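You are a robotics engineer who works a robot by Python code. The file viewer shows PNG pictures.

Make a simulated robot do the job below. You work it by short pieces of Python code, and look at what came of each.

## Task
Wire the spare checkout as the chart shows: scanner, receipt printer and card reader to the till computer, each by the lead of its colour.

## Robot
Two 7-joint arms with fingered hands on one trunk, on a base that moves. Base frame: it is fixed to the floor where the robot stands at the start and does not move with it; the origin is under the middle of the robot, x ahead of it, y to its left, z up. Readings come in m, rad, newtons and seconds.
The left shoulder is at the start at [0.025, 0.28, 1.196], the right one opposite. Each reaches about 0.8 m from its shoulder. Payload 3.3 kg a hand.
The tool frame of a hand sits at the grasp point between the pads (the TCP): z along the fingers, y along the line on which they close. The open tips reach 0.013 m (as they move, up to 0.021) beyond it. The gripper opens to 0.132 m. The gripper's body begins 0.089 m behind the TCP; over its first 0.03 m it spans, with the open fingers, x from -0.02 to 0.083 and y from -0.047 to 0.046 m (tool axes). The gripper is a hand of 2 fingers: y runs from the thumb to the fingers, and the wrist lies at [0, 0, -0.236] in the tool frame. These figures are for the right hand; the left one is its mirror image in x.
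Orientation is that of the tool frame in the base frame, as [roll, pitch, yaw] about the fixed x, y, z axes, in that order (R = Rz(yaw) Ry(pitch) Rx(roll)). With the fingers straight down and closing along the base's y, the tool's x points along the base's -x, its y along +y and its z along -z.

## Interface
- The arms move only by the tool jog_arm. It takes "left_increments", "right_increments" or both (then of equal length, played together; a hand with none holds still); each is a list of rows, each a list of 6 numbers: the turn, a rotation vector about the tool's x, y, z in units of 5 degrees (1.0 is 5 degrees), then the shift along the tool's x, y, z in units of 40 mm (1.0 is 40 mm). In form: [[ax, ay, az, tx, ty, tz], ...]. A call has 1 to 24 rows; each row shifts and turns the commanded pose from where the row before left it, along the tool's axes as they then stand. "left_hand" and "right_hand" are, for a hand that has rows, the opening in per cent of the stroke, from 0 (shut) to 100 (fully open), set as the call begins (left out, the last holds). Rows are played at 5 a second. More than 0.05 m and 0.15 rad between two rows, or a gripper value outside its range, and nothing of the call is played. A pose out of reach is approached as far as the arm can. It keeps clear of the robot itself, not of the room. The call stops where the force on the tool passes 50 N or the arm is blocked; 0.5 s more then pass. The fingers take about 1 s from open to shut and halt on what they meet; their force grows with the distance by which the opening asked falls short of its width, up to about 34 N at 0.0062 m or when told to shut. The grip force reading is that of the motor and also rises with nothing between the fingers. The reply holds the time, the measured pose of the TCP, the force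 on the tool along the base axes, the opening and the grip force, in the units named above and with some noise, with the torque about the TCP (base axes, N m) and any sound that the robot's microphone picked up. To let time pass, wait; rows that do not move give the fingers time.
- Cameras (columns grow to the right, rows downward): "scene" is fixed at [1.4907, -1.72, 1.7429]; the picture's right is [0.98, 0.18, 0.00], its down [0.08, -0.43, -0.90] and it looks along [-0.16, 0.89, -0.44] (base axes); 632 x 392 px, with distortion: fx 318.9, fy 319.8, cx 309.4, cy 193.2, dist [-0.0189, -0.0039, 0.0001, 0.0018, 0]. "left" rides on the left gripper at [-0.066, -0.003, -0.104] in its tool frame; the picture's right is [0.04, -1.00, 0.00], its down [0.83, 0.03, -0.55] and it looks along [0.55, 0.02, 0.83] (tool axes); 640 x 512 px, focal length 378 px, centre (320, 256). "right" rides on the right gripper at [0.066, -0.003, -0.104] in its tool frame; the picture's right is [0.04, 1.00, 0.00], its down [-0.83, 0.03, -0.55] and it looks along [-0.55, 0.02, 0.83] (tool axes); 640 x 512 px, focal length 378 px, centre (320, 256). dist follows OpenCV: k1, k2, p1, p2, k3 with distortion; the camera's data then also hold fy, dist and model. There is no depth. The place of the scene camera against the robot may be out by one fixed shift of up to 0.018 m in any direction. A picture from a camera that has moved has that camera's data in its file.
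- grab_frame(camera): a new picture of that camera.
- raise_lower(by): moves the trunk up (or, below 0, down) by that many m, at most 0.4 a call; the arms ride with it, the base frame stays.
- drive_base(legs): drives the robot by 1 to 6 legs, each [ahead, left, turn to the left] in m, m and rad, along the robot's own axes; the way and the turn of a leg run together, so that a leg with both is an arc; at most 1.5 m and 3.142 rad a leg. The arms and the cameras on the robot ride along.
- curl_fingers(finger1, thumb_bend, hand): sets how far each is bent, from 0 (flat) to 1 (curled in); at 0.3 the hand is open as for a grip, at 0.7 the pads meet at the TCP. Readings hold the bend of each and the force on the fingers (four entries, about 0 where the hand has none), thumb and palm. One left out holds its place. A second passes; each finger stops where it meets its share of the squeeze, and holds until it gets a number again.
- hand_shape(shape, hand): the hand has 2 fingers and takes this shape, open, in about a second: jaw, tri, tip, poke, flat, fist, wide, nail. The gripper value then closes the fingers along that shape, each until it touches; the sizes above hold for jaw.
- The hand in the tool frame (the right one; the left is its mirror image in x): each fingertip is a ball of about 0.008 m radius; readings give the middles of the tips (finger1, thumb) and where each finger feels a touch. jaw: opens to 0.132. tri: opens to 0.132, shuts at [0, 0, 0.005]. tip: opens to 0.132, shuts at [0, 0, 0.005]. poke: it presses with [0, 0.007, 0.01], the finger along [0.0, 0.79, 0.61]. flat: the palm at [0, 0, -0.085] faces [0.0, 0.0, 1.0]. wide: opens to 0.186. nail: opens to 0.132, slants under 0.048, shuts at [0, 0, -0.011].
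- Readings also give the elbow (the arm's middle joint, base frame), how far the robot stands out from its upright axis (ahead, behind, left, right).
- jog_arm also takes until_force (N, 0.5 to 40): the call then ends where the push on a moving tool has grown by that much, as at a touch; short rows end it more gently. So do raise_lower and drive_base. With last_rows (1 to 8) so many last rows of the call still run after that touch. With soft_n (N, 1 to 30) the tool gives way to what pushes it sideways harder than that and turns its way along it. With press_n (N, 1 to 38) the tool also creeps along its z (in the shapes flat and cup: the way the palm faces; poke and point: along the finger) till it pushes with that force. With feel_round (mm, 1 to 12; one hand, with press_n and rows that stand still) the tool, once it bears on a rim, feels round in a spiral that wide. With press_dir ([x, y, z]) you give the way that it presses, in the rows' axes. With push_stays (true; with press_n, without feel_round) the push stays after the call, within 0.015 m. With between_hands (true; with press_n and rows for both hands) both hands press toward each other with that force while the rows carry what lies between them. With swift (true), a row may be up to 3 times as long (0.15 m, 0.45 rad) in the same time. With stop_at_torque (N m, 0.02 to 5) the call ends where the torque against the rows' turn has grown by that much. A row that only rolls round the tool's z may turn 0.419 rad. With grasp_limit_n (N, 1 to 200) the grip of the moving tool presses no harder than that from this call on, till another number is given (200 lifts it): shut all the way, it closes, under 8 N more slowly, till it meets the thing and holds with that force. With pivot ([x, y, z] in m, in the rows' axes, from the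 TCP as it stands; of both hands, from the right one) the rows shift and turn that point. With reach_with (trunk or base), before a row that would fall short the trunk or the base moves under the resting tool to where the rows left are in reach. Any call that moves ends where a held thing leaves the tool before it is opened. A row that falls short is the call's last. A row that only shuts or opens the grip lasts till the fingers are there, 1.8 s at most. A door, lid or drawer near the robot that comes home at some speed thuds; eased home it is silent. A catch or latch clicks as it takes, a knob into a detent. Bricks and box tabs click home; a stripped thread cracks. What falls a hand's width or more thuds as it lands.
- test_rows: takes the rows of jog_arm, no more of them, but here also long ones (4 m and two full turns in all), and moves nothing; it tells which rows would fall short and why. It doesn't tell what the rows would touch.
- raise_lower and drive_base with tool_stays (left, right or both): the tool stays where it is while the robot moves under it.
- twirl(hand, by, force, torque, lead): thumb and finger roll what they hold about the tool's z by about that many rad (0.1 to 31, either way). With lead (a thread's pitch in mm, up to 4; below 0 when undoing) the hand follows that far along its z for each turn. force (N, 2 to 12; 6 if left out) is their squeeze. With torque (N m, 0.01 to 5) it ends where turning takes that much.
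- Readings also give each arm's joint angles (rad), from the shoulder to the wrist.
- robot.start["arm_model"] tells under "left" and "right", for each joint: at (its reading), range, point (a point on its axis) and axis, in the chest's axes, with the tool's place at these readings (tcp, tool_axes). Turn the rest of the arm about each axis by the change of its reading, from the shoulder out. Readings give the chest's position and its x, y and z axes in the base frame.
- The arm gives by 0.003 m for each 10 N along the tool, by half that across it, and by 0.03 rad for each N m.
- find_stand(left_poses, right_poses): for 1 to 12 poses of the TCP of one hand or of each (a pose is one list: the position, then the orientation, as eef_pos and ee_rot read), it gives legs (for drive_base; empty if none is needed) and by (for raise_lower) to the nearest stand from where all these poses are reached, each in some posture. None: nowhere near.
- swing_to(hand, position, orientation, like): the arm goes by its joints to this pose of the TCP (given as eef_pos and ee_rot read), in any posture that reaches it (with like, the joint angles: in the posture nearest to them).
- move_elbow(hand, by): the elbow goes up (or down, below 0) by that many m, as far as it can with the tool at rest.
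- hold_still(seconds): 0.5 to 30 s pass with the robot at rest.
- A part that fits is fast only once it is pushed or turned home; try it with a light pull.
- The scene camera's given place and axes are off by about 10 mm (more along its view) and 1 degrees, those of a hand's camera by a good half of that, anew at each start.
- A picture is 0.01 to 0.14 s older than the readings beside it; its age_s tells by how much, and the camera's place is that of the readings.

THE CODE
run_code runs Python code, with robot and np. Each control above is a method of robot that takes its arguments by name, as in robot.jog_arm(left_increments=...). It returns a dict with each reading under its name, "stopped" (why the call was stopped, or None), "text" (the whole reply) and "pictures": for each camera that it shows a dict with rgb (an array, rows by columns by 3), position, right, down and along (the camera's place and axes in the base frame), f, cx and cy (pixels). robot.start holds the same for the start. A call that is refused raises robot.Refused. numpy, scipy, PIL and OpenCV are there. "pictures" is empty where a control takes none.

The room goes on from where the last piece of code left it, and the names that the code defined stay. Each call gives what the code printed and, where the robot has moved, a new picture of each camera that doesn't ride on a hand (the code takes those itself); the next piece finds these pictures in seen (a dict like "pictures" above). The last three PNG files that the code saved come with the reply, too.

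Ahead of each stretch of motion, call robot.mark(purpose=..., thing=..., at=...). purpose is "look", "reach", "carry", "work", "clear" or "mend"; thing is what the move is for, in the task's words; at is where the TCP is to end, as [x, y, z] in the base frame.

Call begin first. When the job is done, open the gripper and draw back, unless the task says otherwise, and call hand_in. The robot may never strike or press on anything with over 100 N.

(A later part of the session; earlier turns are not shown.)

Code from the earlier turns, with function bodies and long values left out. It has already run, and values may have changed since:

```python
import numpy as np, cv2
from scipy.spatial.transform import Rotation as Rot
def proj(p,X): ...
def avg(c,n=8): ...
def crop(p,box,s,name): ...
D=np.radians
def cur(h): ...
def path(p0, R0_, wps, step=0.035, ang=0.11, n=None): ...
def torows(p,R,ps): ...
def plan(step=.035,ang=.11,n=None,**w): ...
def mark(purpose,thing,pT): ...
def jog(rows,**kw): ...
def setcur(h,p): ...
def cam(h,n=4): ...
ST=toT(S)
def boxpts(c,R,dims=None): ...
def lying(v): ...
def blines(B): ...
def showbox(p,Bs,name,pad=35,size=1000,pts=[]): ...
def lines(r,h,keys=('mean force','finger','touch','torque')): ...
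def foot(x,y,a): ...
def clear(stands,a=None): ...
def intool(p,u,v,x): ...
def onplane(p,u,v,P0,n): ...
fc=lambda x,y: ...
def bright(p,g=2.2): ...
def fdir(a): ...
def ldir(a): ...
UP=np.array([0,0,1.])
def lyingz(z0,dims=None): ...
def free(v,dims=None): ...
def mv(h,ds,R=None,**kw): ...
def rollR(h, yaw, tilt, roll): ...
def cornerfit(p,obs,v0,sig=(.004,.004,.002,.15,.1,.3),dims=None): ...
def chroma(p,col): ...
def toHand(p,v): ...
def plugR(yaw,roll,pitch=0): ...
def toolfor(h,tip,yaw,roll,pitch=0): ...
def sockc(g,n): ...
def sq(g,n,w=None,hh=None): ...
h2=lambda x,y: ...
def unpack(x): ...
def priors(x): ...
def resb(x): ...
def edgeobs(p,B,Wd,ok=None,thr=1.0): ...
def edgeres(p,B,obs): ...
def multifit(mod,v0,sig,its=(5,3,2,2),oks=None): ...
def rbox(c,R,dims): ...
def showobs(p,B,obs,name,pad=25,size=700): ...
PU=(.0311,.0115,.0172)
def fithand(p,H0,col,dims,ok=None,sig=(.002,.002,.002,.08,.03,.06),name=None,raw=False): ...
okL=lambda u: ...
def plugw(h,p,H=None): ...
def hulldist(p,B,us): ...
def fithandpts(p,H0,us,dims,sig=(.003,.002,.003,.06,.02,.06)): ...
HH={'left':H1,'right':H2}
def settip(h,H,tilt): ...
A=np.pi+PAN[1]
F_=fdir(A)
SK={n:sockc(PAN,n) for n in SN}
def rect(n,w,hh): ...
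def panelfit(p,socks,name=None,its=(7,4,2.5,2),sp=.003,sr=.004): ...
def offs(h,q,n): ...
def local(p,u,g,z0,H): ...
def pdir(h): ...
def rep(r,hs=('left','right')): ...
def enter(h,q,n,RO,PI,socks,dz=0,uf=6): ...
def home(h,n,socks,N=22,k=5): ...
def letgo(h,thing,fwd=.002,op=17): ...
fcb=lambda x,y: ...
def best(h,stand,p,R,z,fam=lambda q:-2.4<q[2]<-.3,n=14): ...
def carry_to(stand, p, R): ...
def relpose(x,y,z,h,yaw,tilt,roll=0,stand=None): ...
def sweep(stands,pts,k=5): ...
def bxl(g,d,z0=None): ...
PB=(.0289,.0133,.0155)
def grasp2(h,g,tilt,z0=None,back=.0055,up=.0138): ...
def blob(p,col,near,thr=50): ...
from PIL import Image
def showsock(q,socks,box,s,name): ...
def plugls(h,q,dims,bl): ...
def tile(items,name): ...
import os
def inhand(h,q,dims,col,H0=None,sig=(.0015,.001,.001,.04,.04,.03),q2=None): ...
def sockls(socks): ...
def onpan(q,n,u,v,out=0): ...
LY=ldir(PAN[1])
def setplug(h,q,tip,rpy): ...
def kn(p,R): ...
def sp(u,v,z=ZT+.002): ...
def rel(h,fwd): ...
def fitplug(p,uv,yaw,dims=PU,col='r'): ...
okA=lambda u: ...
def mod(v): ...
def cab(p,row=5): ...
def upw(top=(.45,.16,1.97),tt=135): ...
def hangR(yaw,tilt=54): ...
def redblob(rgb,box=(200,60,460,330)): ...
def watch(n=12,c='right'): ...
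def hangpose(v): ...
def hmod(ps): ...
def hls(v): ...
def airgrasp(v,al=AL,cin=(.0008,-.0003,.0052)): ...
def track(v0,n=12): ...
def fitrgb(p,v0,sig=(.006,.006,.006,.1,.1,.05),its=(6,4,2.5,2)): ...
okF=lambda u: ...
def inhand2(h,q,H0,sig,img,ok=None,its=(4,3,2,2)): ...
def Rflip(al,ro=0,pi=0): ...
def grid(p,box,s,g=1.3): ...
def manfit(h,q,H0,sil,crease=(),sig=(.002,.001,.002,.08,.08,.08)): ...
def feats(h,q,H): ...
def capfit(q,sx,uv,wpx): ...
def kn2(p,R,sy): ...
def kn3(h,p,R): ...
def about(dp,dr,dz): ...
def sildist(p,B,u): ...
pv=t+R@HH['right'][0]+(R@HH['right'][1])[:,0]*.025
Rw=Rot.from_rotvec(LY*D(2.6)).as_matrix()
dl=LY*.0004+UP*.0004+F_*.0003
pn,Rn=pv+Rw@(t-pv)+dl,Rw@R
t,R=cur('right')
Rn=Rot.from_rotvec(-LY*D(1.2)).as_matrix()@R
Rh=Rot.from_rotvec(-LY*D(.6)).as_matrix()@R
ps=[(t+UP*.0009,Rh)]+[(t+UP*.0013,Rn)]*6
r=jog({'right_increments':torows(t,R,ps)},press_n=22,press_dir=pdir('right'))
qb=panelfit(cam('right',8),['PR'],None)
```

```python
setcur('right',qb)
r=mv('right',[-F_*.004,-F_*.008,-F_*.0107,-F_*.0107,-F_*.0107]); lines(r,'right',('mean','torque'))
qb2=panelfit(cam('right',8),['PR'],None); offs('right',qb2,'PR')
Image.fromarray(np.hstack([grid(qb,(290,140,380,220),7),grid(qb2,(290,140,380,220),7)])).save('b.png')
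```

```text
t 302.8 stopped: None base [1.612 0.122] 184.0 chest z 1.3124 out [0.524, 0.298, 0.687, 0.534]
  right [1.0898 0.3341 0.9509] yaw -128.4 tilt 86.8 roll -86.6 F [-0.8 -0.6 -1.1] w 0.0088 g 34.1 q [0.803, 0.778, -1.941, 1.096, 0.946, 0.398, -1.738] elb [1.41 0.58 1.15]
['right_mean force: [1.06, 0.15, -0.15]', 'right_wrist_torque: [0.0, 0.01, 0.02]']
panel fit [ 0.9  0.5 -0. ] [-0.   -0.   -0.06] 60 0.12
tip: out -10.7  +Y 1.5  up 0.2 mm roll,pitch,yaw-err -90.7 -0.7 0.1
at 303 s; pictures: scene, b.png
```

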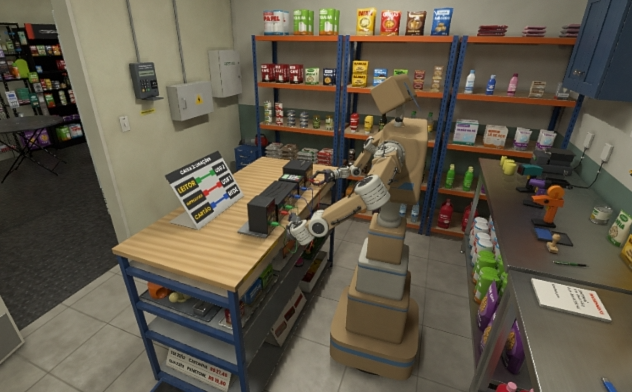

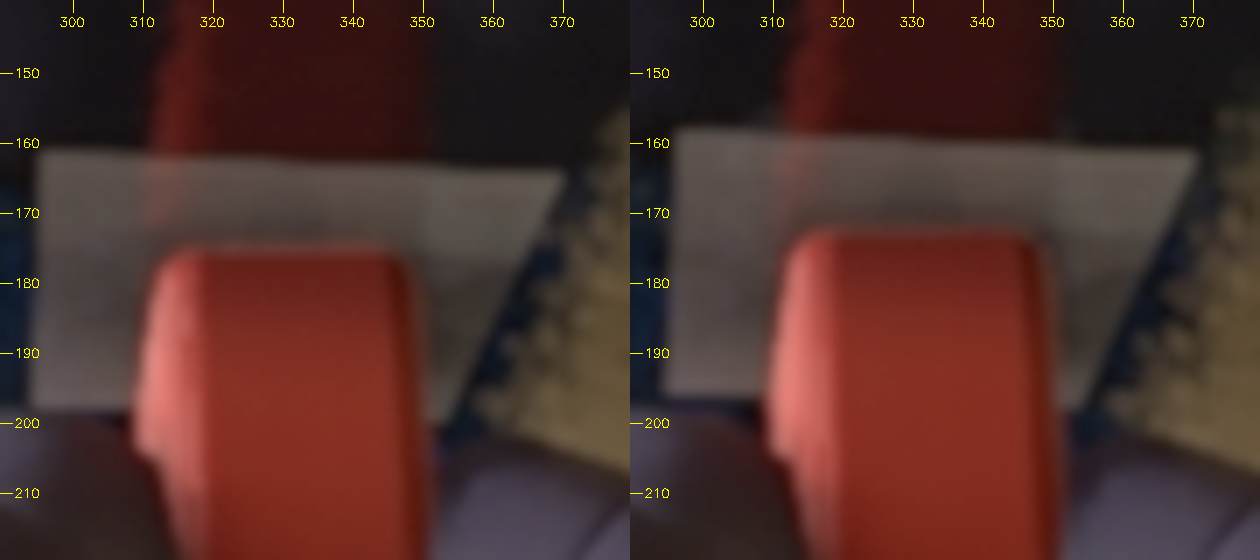

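```python
r=mv('right',[-F_*.0023]*3); lines(r,'right',('mean',))
qb3=panelfit(cam('right',8),['PR'],None); offs('right',qb3,'PR')
Image.fromarray(np.hstack([grid(qb2,(290,140,380,220),7),grid(qb3,(290,140,380,220),7)])).save('b.png')
```

```text
t 303.5 stopped: None base [1.612 0.122] 184.0 chest z 1.3129 out [0.524, 0.298, 0.687, 0.534]
  right [1.0901 0.3343 0.951 ] yaw -128.7 tilt 86.9 roll -86.6 F [-6.  -1.2 -1.5] w 0.0086 g 34.1 q [0.801, 0.782, -1.941, 1.101, 0.951, 0.394, -1.744] elb [1.41 0.58 1.15]
['right_mean force: [-5.47, 0.06, -0.78]']
panel fit [-0.2  0.  -0.9] [ 0.01 -0.   -0.54] 61 0.12
tip: out -10.4  +Y 2.0  up 0.3 mm roll,pitch,yaw-err -90.7 -0.9 -0.5
at 304 s; pictures: scene, b.png
```

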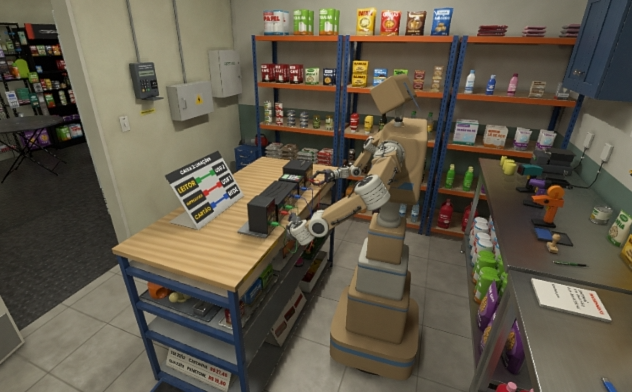

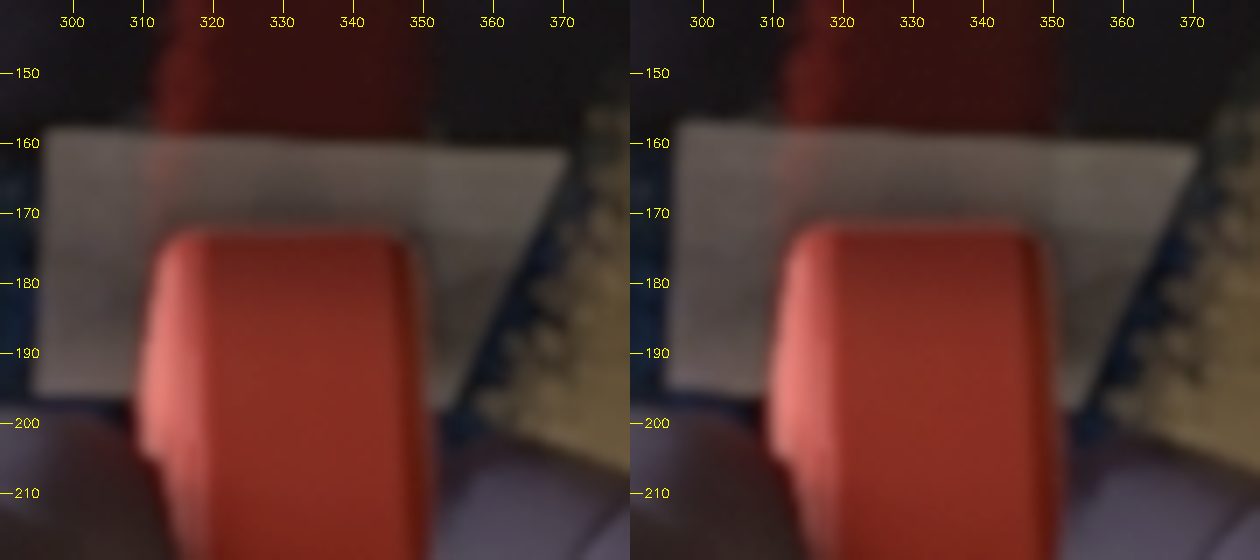

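```python
r0=rel('right',.0025)
FR=toolfor('right',SK['PR']-F_*.11+LY*.125+UP*.075,A,D(-104),D(3)); print(FR[0])
pr=path(*r0[-1],[FR],.03,.08)
rows={'right_increments':torows(*cur('right'),r0+pr)}; print(len(rows['right_increments']),robot.test_rows(**rows)['text'].split('\n')[0])
mark('clear','red lead',FR[0])
r=jog(rows,right_hand=20); lines(r,'right',('touch',))
Rb=cam('right',8); La=cam('left',8); S=avg('scene',8)
crop(bright(Rb,1.3),(0,0,640,512),2,'a.png'); crop(S,(150,130,380,290),5.5,'b.png')
```

```text
[1.2005 0.4663 1.0283]
11 every row is in reach
t 306.2 stopped: None base [1.612 0.122] 184.0 chest z 1.3124 out [0.405, 0.298, 0.686, 0.627]
  right [1.202  0.4667 1.03  ] yaw -117.0 tilt 74.8 roll -72.9 F [ 0.1  1.  -0.4] w 0.0262 g 0.2 q [1.138, 1.538, -2.115, 1.813, 0.538, 0.483, -2.112] elb [1.53 0.69 1.28]
[]
at 306 s; pictures: scene, a.png, b.png
```

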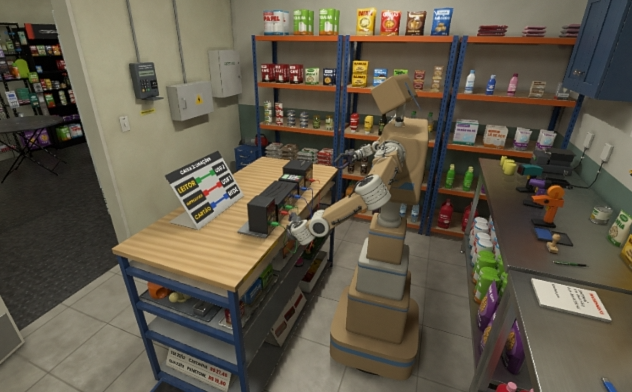

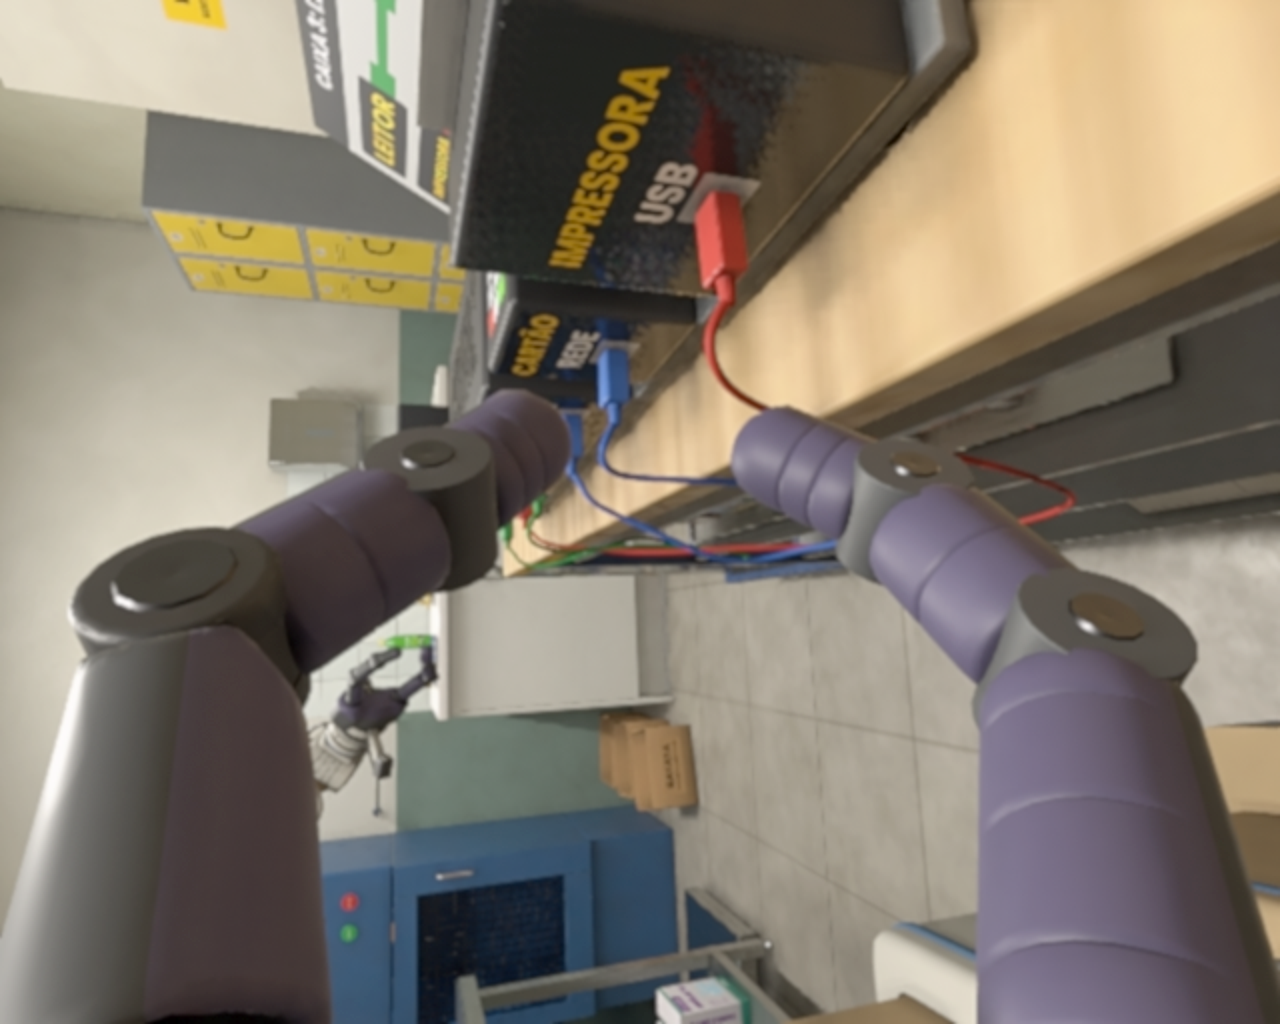

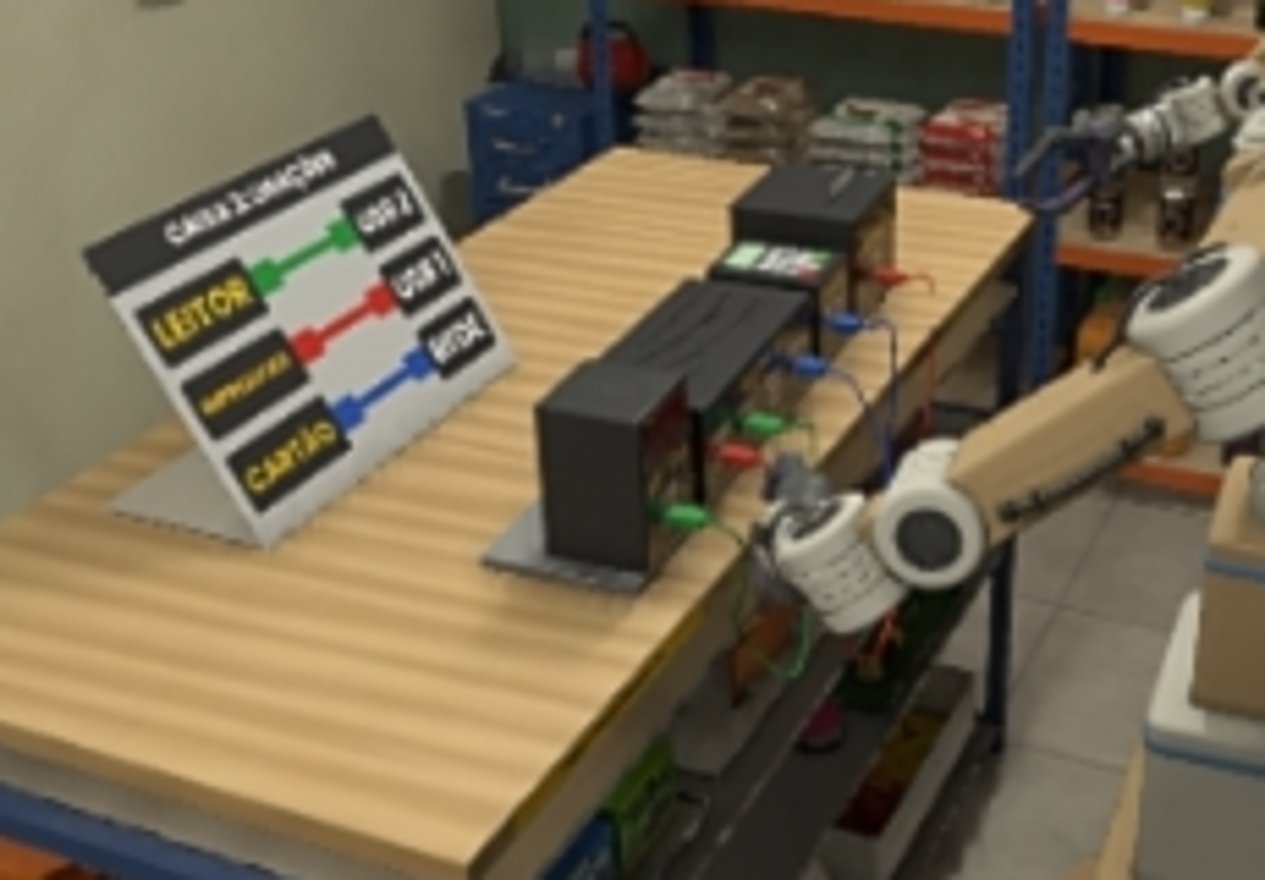

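```python
qa=panelfit(La,['SC','U1','U2'],None,its=(4,2.5,2)); qb=panelfit(Rb,['PR','CA'],None,its=(4,2.5,2))
def seated(n):
    d=PB if n in('RE','CA') else PU
    return blines(boxpts(SK[n]-F_*(d[0]/2+.0004),plugR(A,D(90),0),d))+sockls([n])[:4]
it=[]
for q,n in [(qa,'SC'),(qa,'U1'),(qa,'U2')]:
    u=proj(q,SK[n]-F_*.012); x,y=int(u[0])-28,max(0,int(u[1])-38); it.append((q,(x,y,x+56,y+76),8,seated(n)))
tile(it,'a.png'); it=[]
for q,n in [(qb,'PR'),(qb,'CA'),(qb,'RE')]:
    u=proj(q,SK[n]-F_*.012); x,y=int(u[0])-28,max(0,int(u[1])-38); it.append((q,(x,y,x+56,y+76),8,seated(n)))
tile(it,'b.png'); os.remove('t.png')
Image.fromarray(np.hstack([ST['rgb'],S['rgb']])).resize((1896,588),Image.LANCZOS).save('c.png')
```

```text
panel fit [-1.1 -0.3  0. ] [-0.04  0.02 -0.02] 59 0.11
panel fit [-1.1  4.7 -0.4] [0.02 0.01 0.87] 42 0.13
at 306 s; pictures: a.png, b.png, c.png
```

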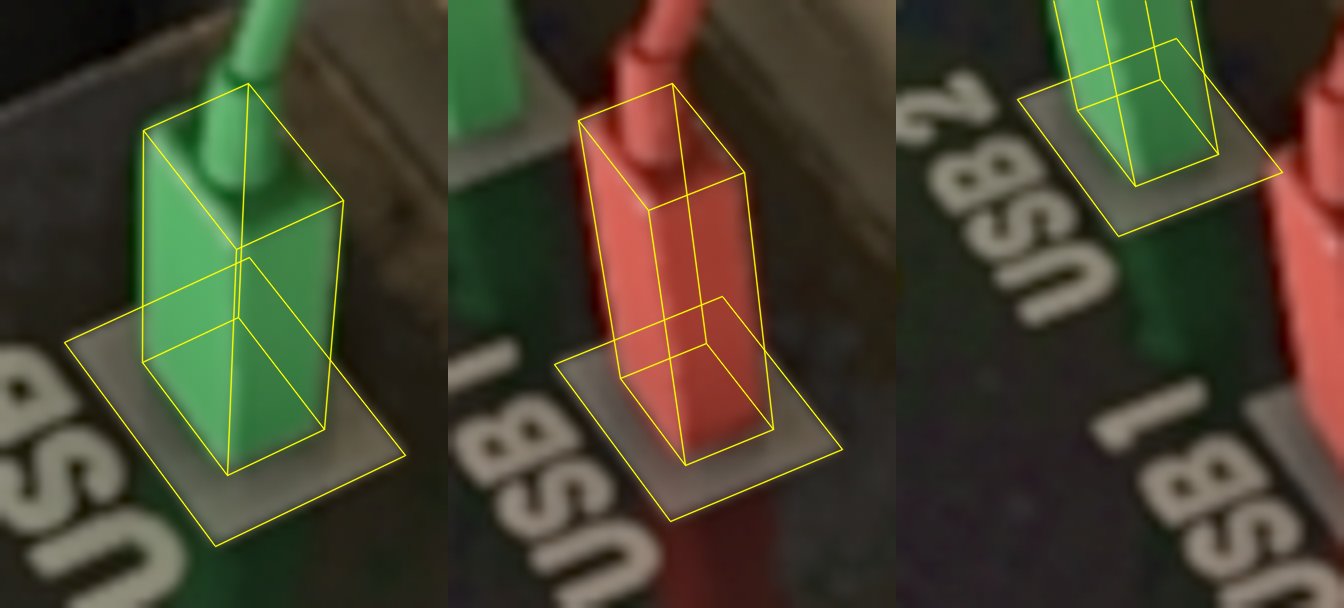

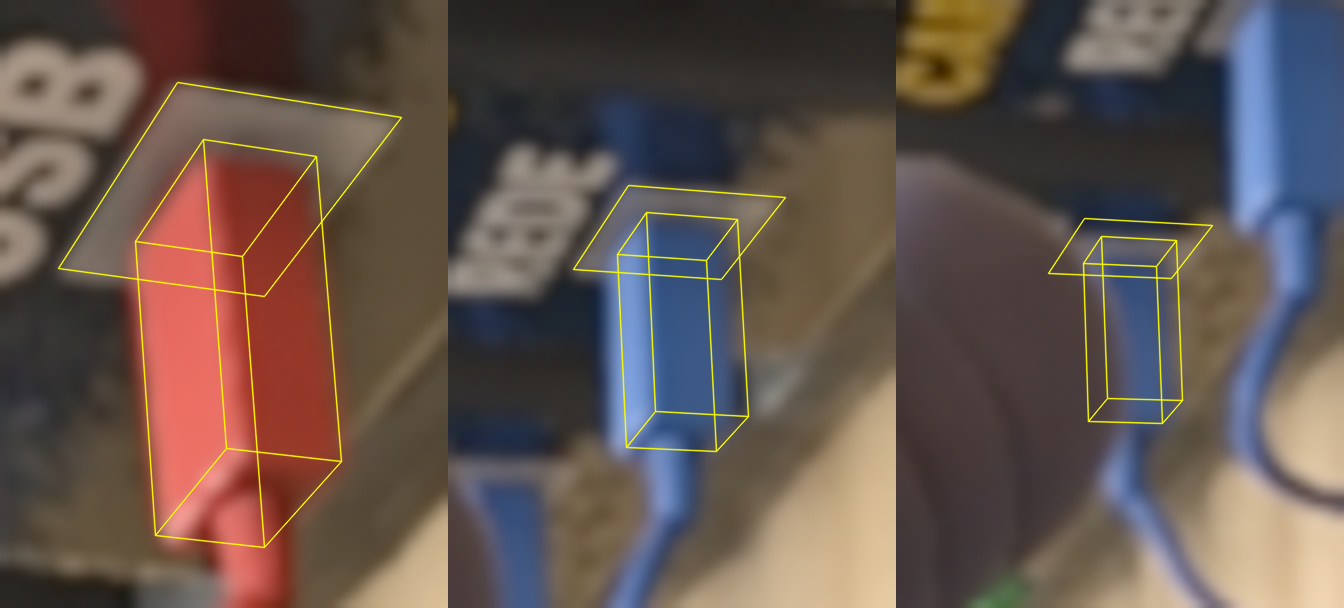

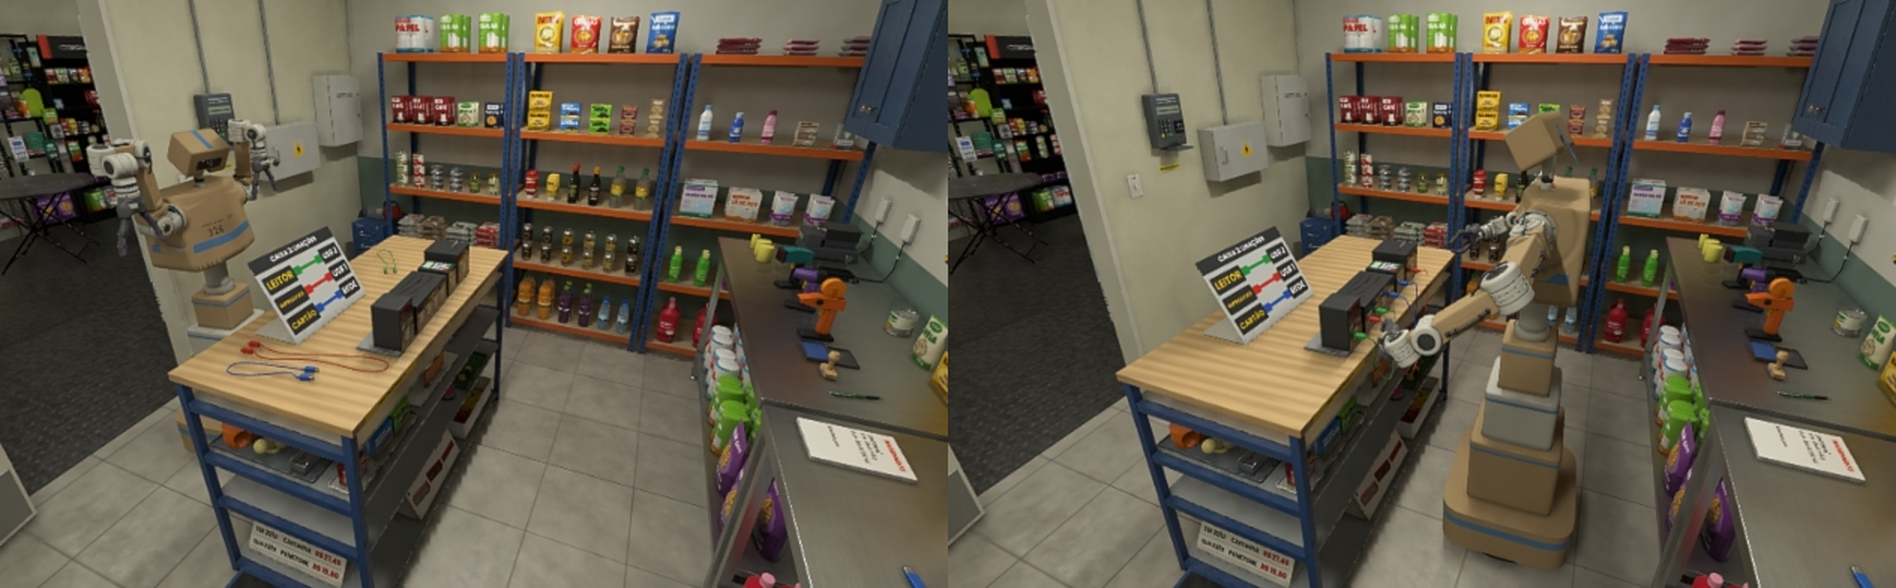

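```python
wl=[(cur('left')[0]+np.array([.05,0,.02]),cur('left')[1])]; wr=[(cur('right')[0]+np.array([.08,0,.03]),cur('right')[1])]
rows=plan(step=.02,left=wl,right=wr); t_=robot.test_rows(**rows)['text'].split('\n')[0]; print(t_)
if 'every row' in t_:
    mark('clear','red lead',wr[0][0]); r=jog(rows,left_hand=100,right_hand=100)
La=cam('left',4); Rb=cam('right',4)
Image.fromarray(np.hstack([bright(La,1.3)['rgb'],bright(Rb,1.3)['rgb']])).resize((1920,768),Image.LANCZOS).save('a.png')
```

```text
every row is in reach
t 307.8 stopped: None base [1.612 0.122] 184.0 chest z 1.3124 out [0.346, 0.298, 0.69, 0.63]
  left [ 1.3154 -0.3621  1.0683] yaw 152.8 tilt 66.7 roll 62.2 F [-0.1 -0.2  0.7] w 0.1309 g 0.1 q [1.147, 1.758, -1.756, 1.607, -0.08, 0.991, 0.717] elb [ 1.66 -0.45  1.32]
  right [1.2799 0.4655 1.0594] yaw -116.9 tilt 74.8 roll -72.9 F [-0.4  0.3 -0.2] w 0.131 g 0.1 q [1.059, 1.812, -2.096, 2.082, 0.464, 0.529, -2.272] elb [1.6  0.69 1.32]
at 308 s; pictures: scene, a.png
```

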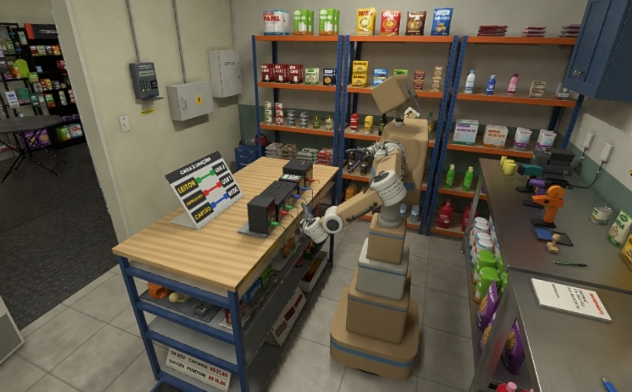

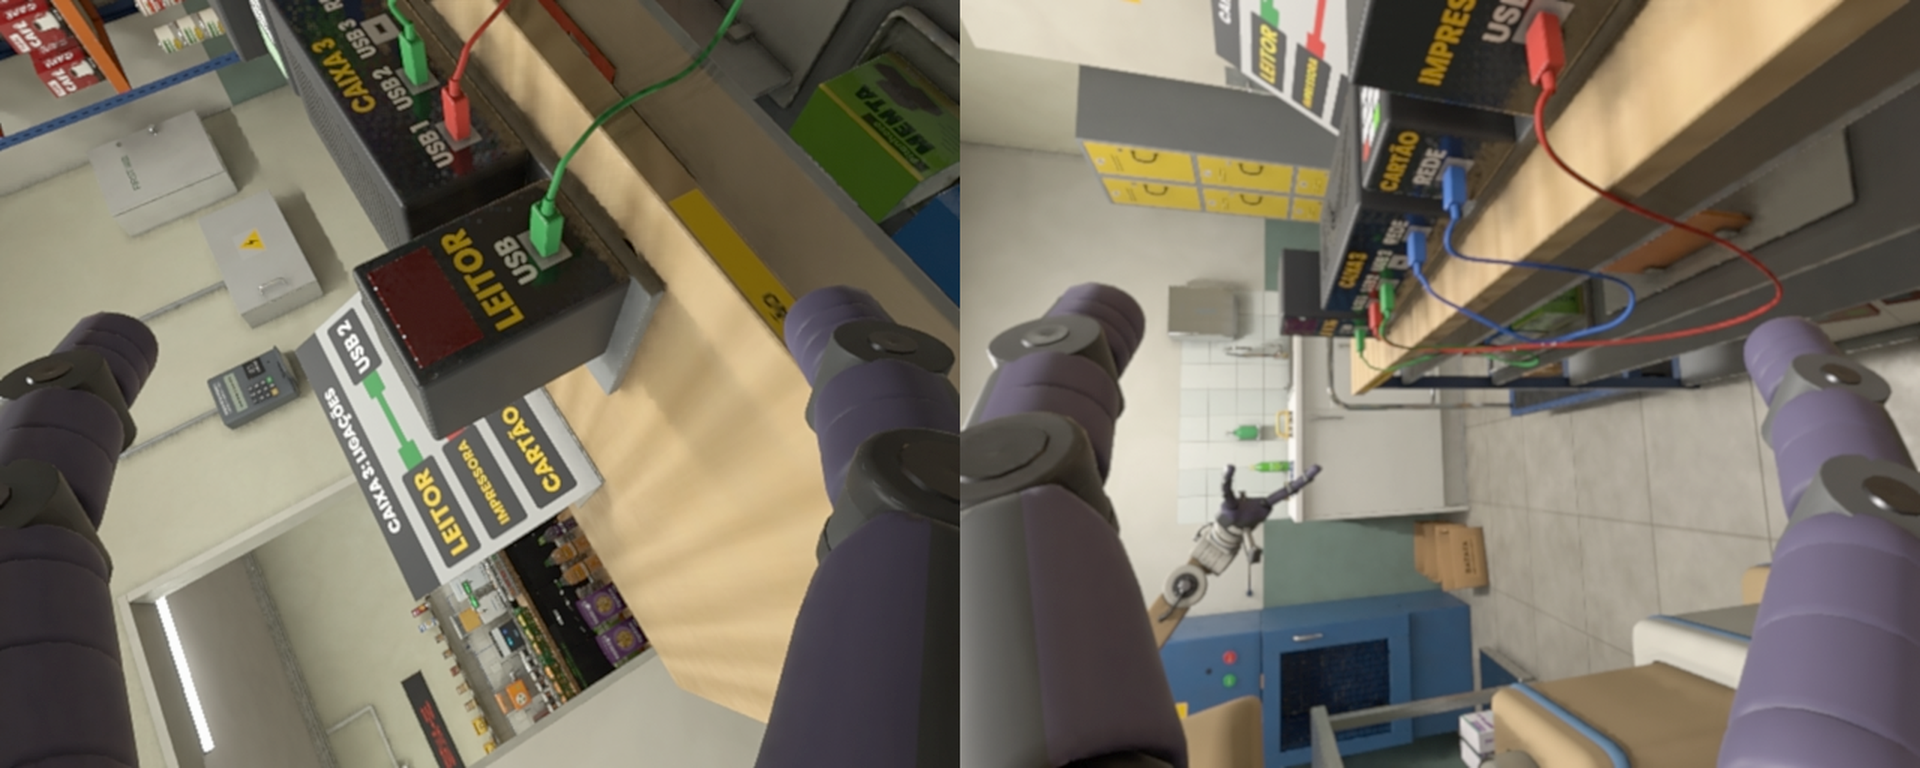

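Request:
hand_in()

```text
Handed in.
```

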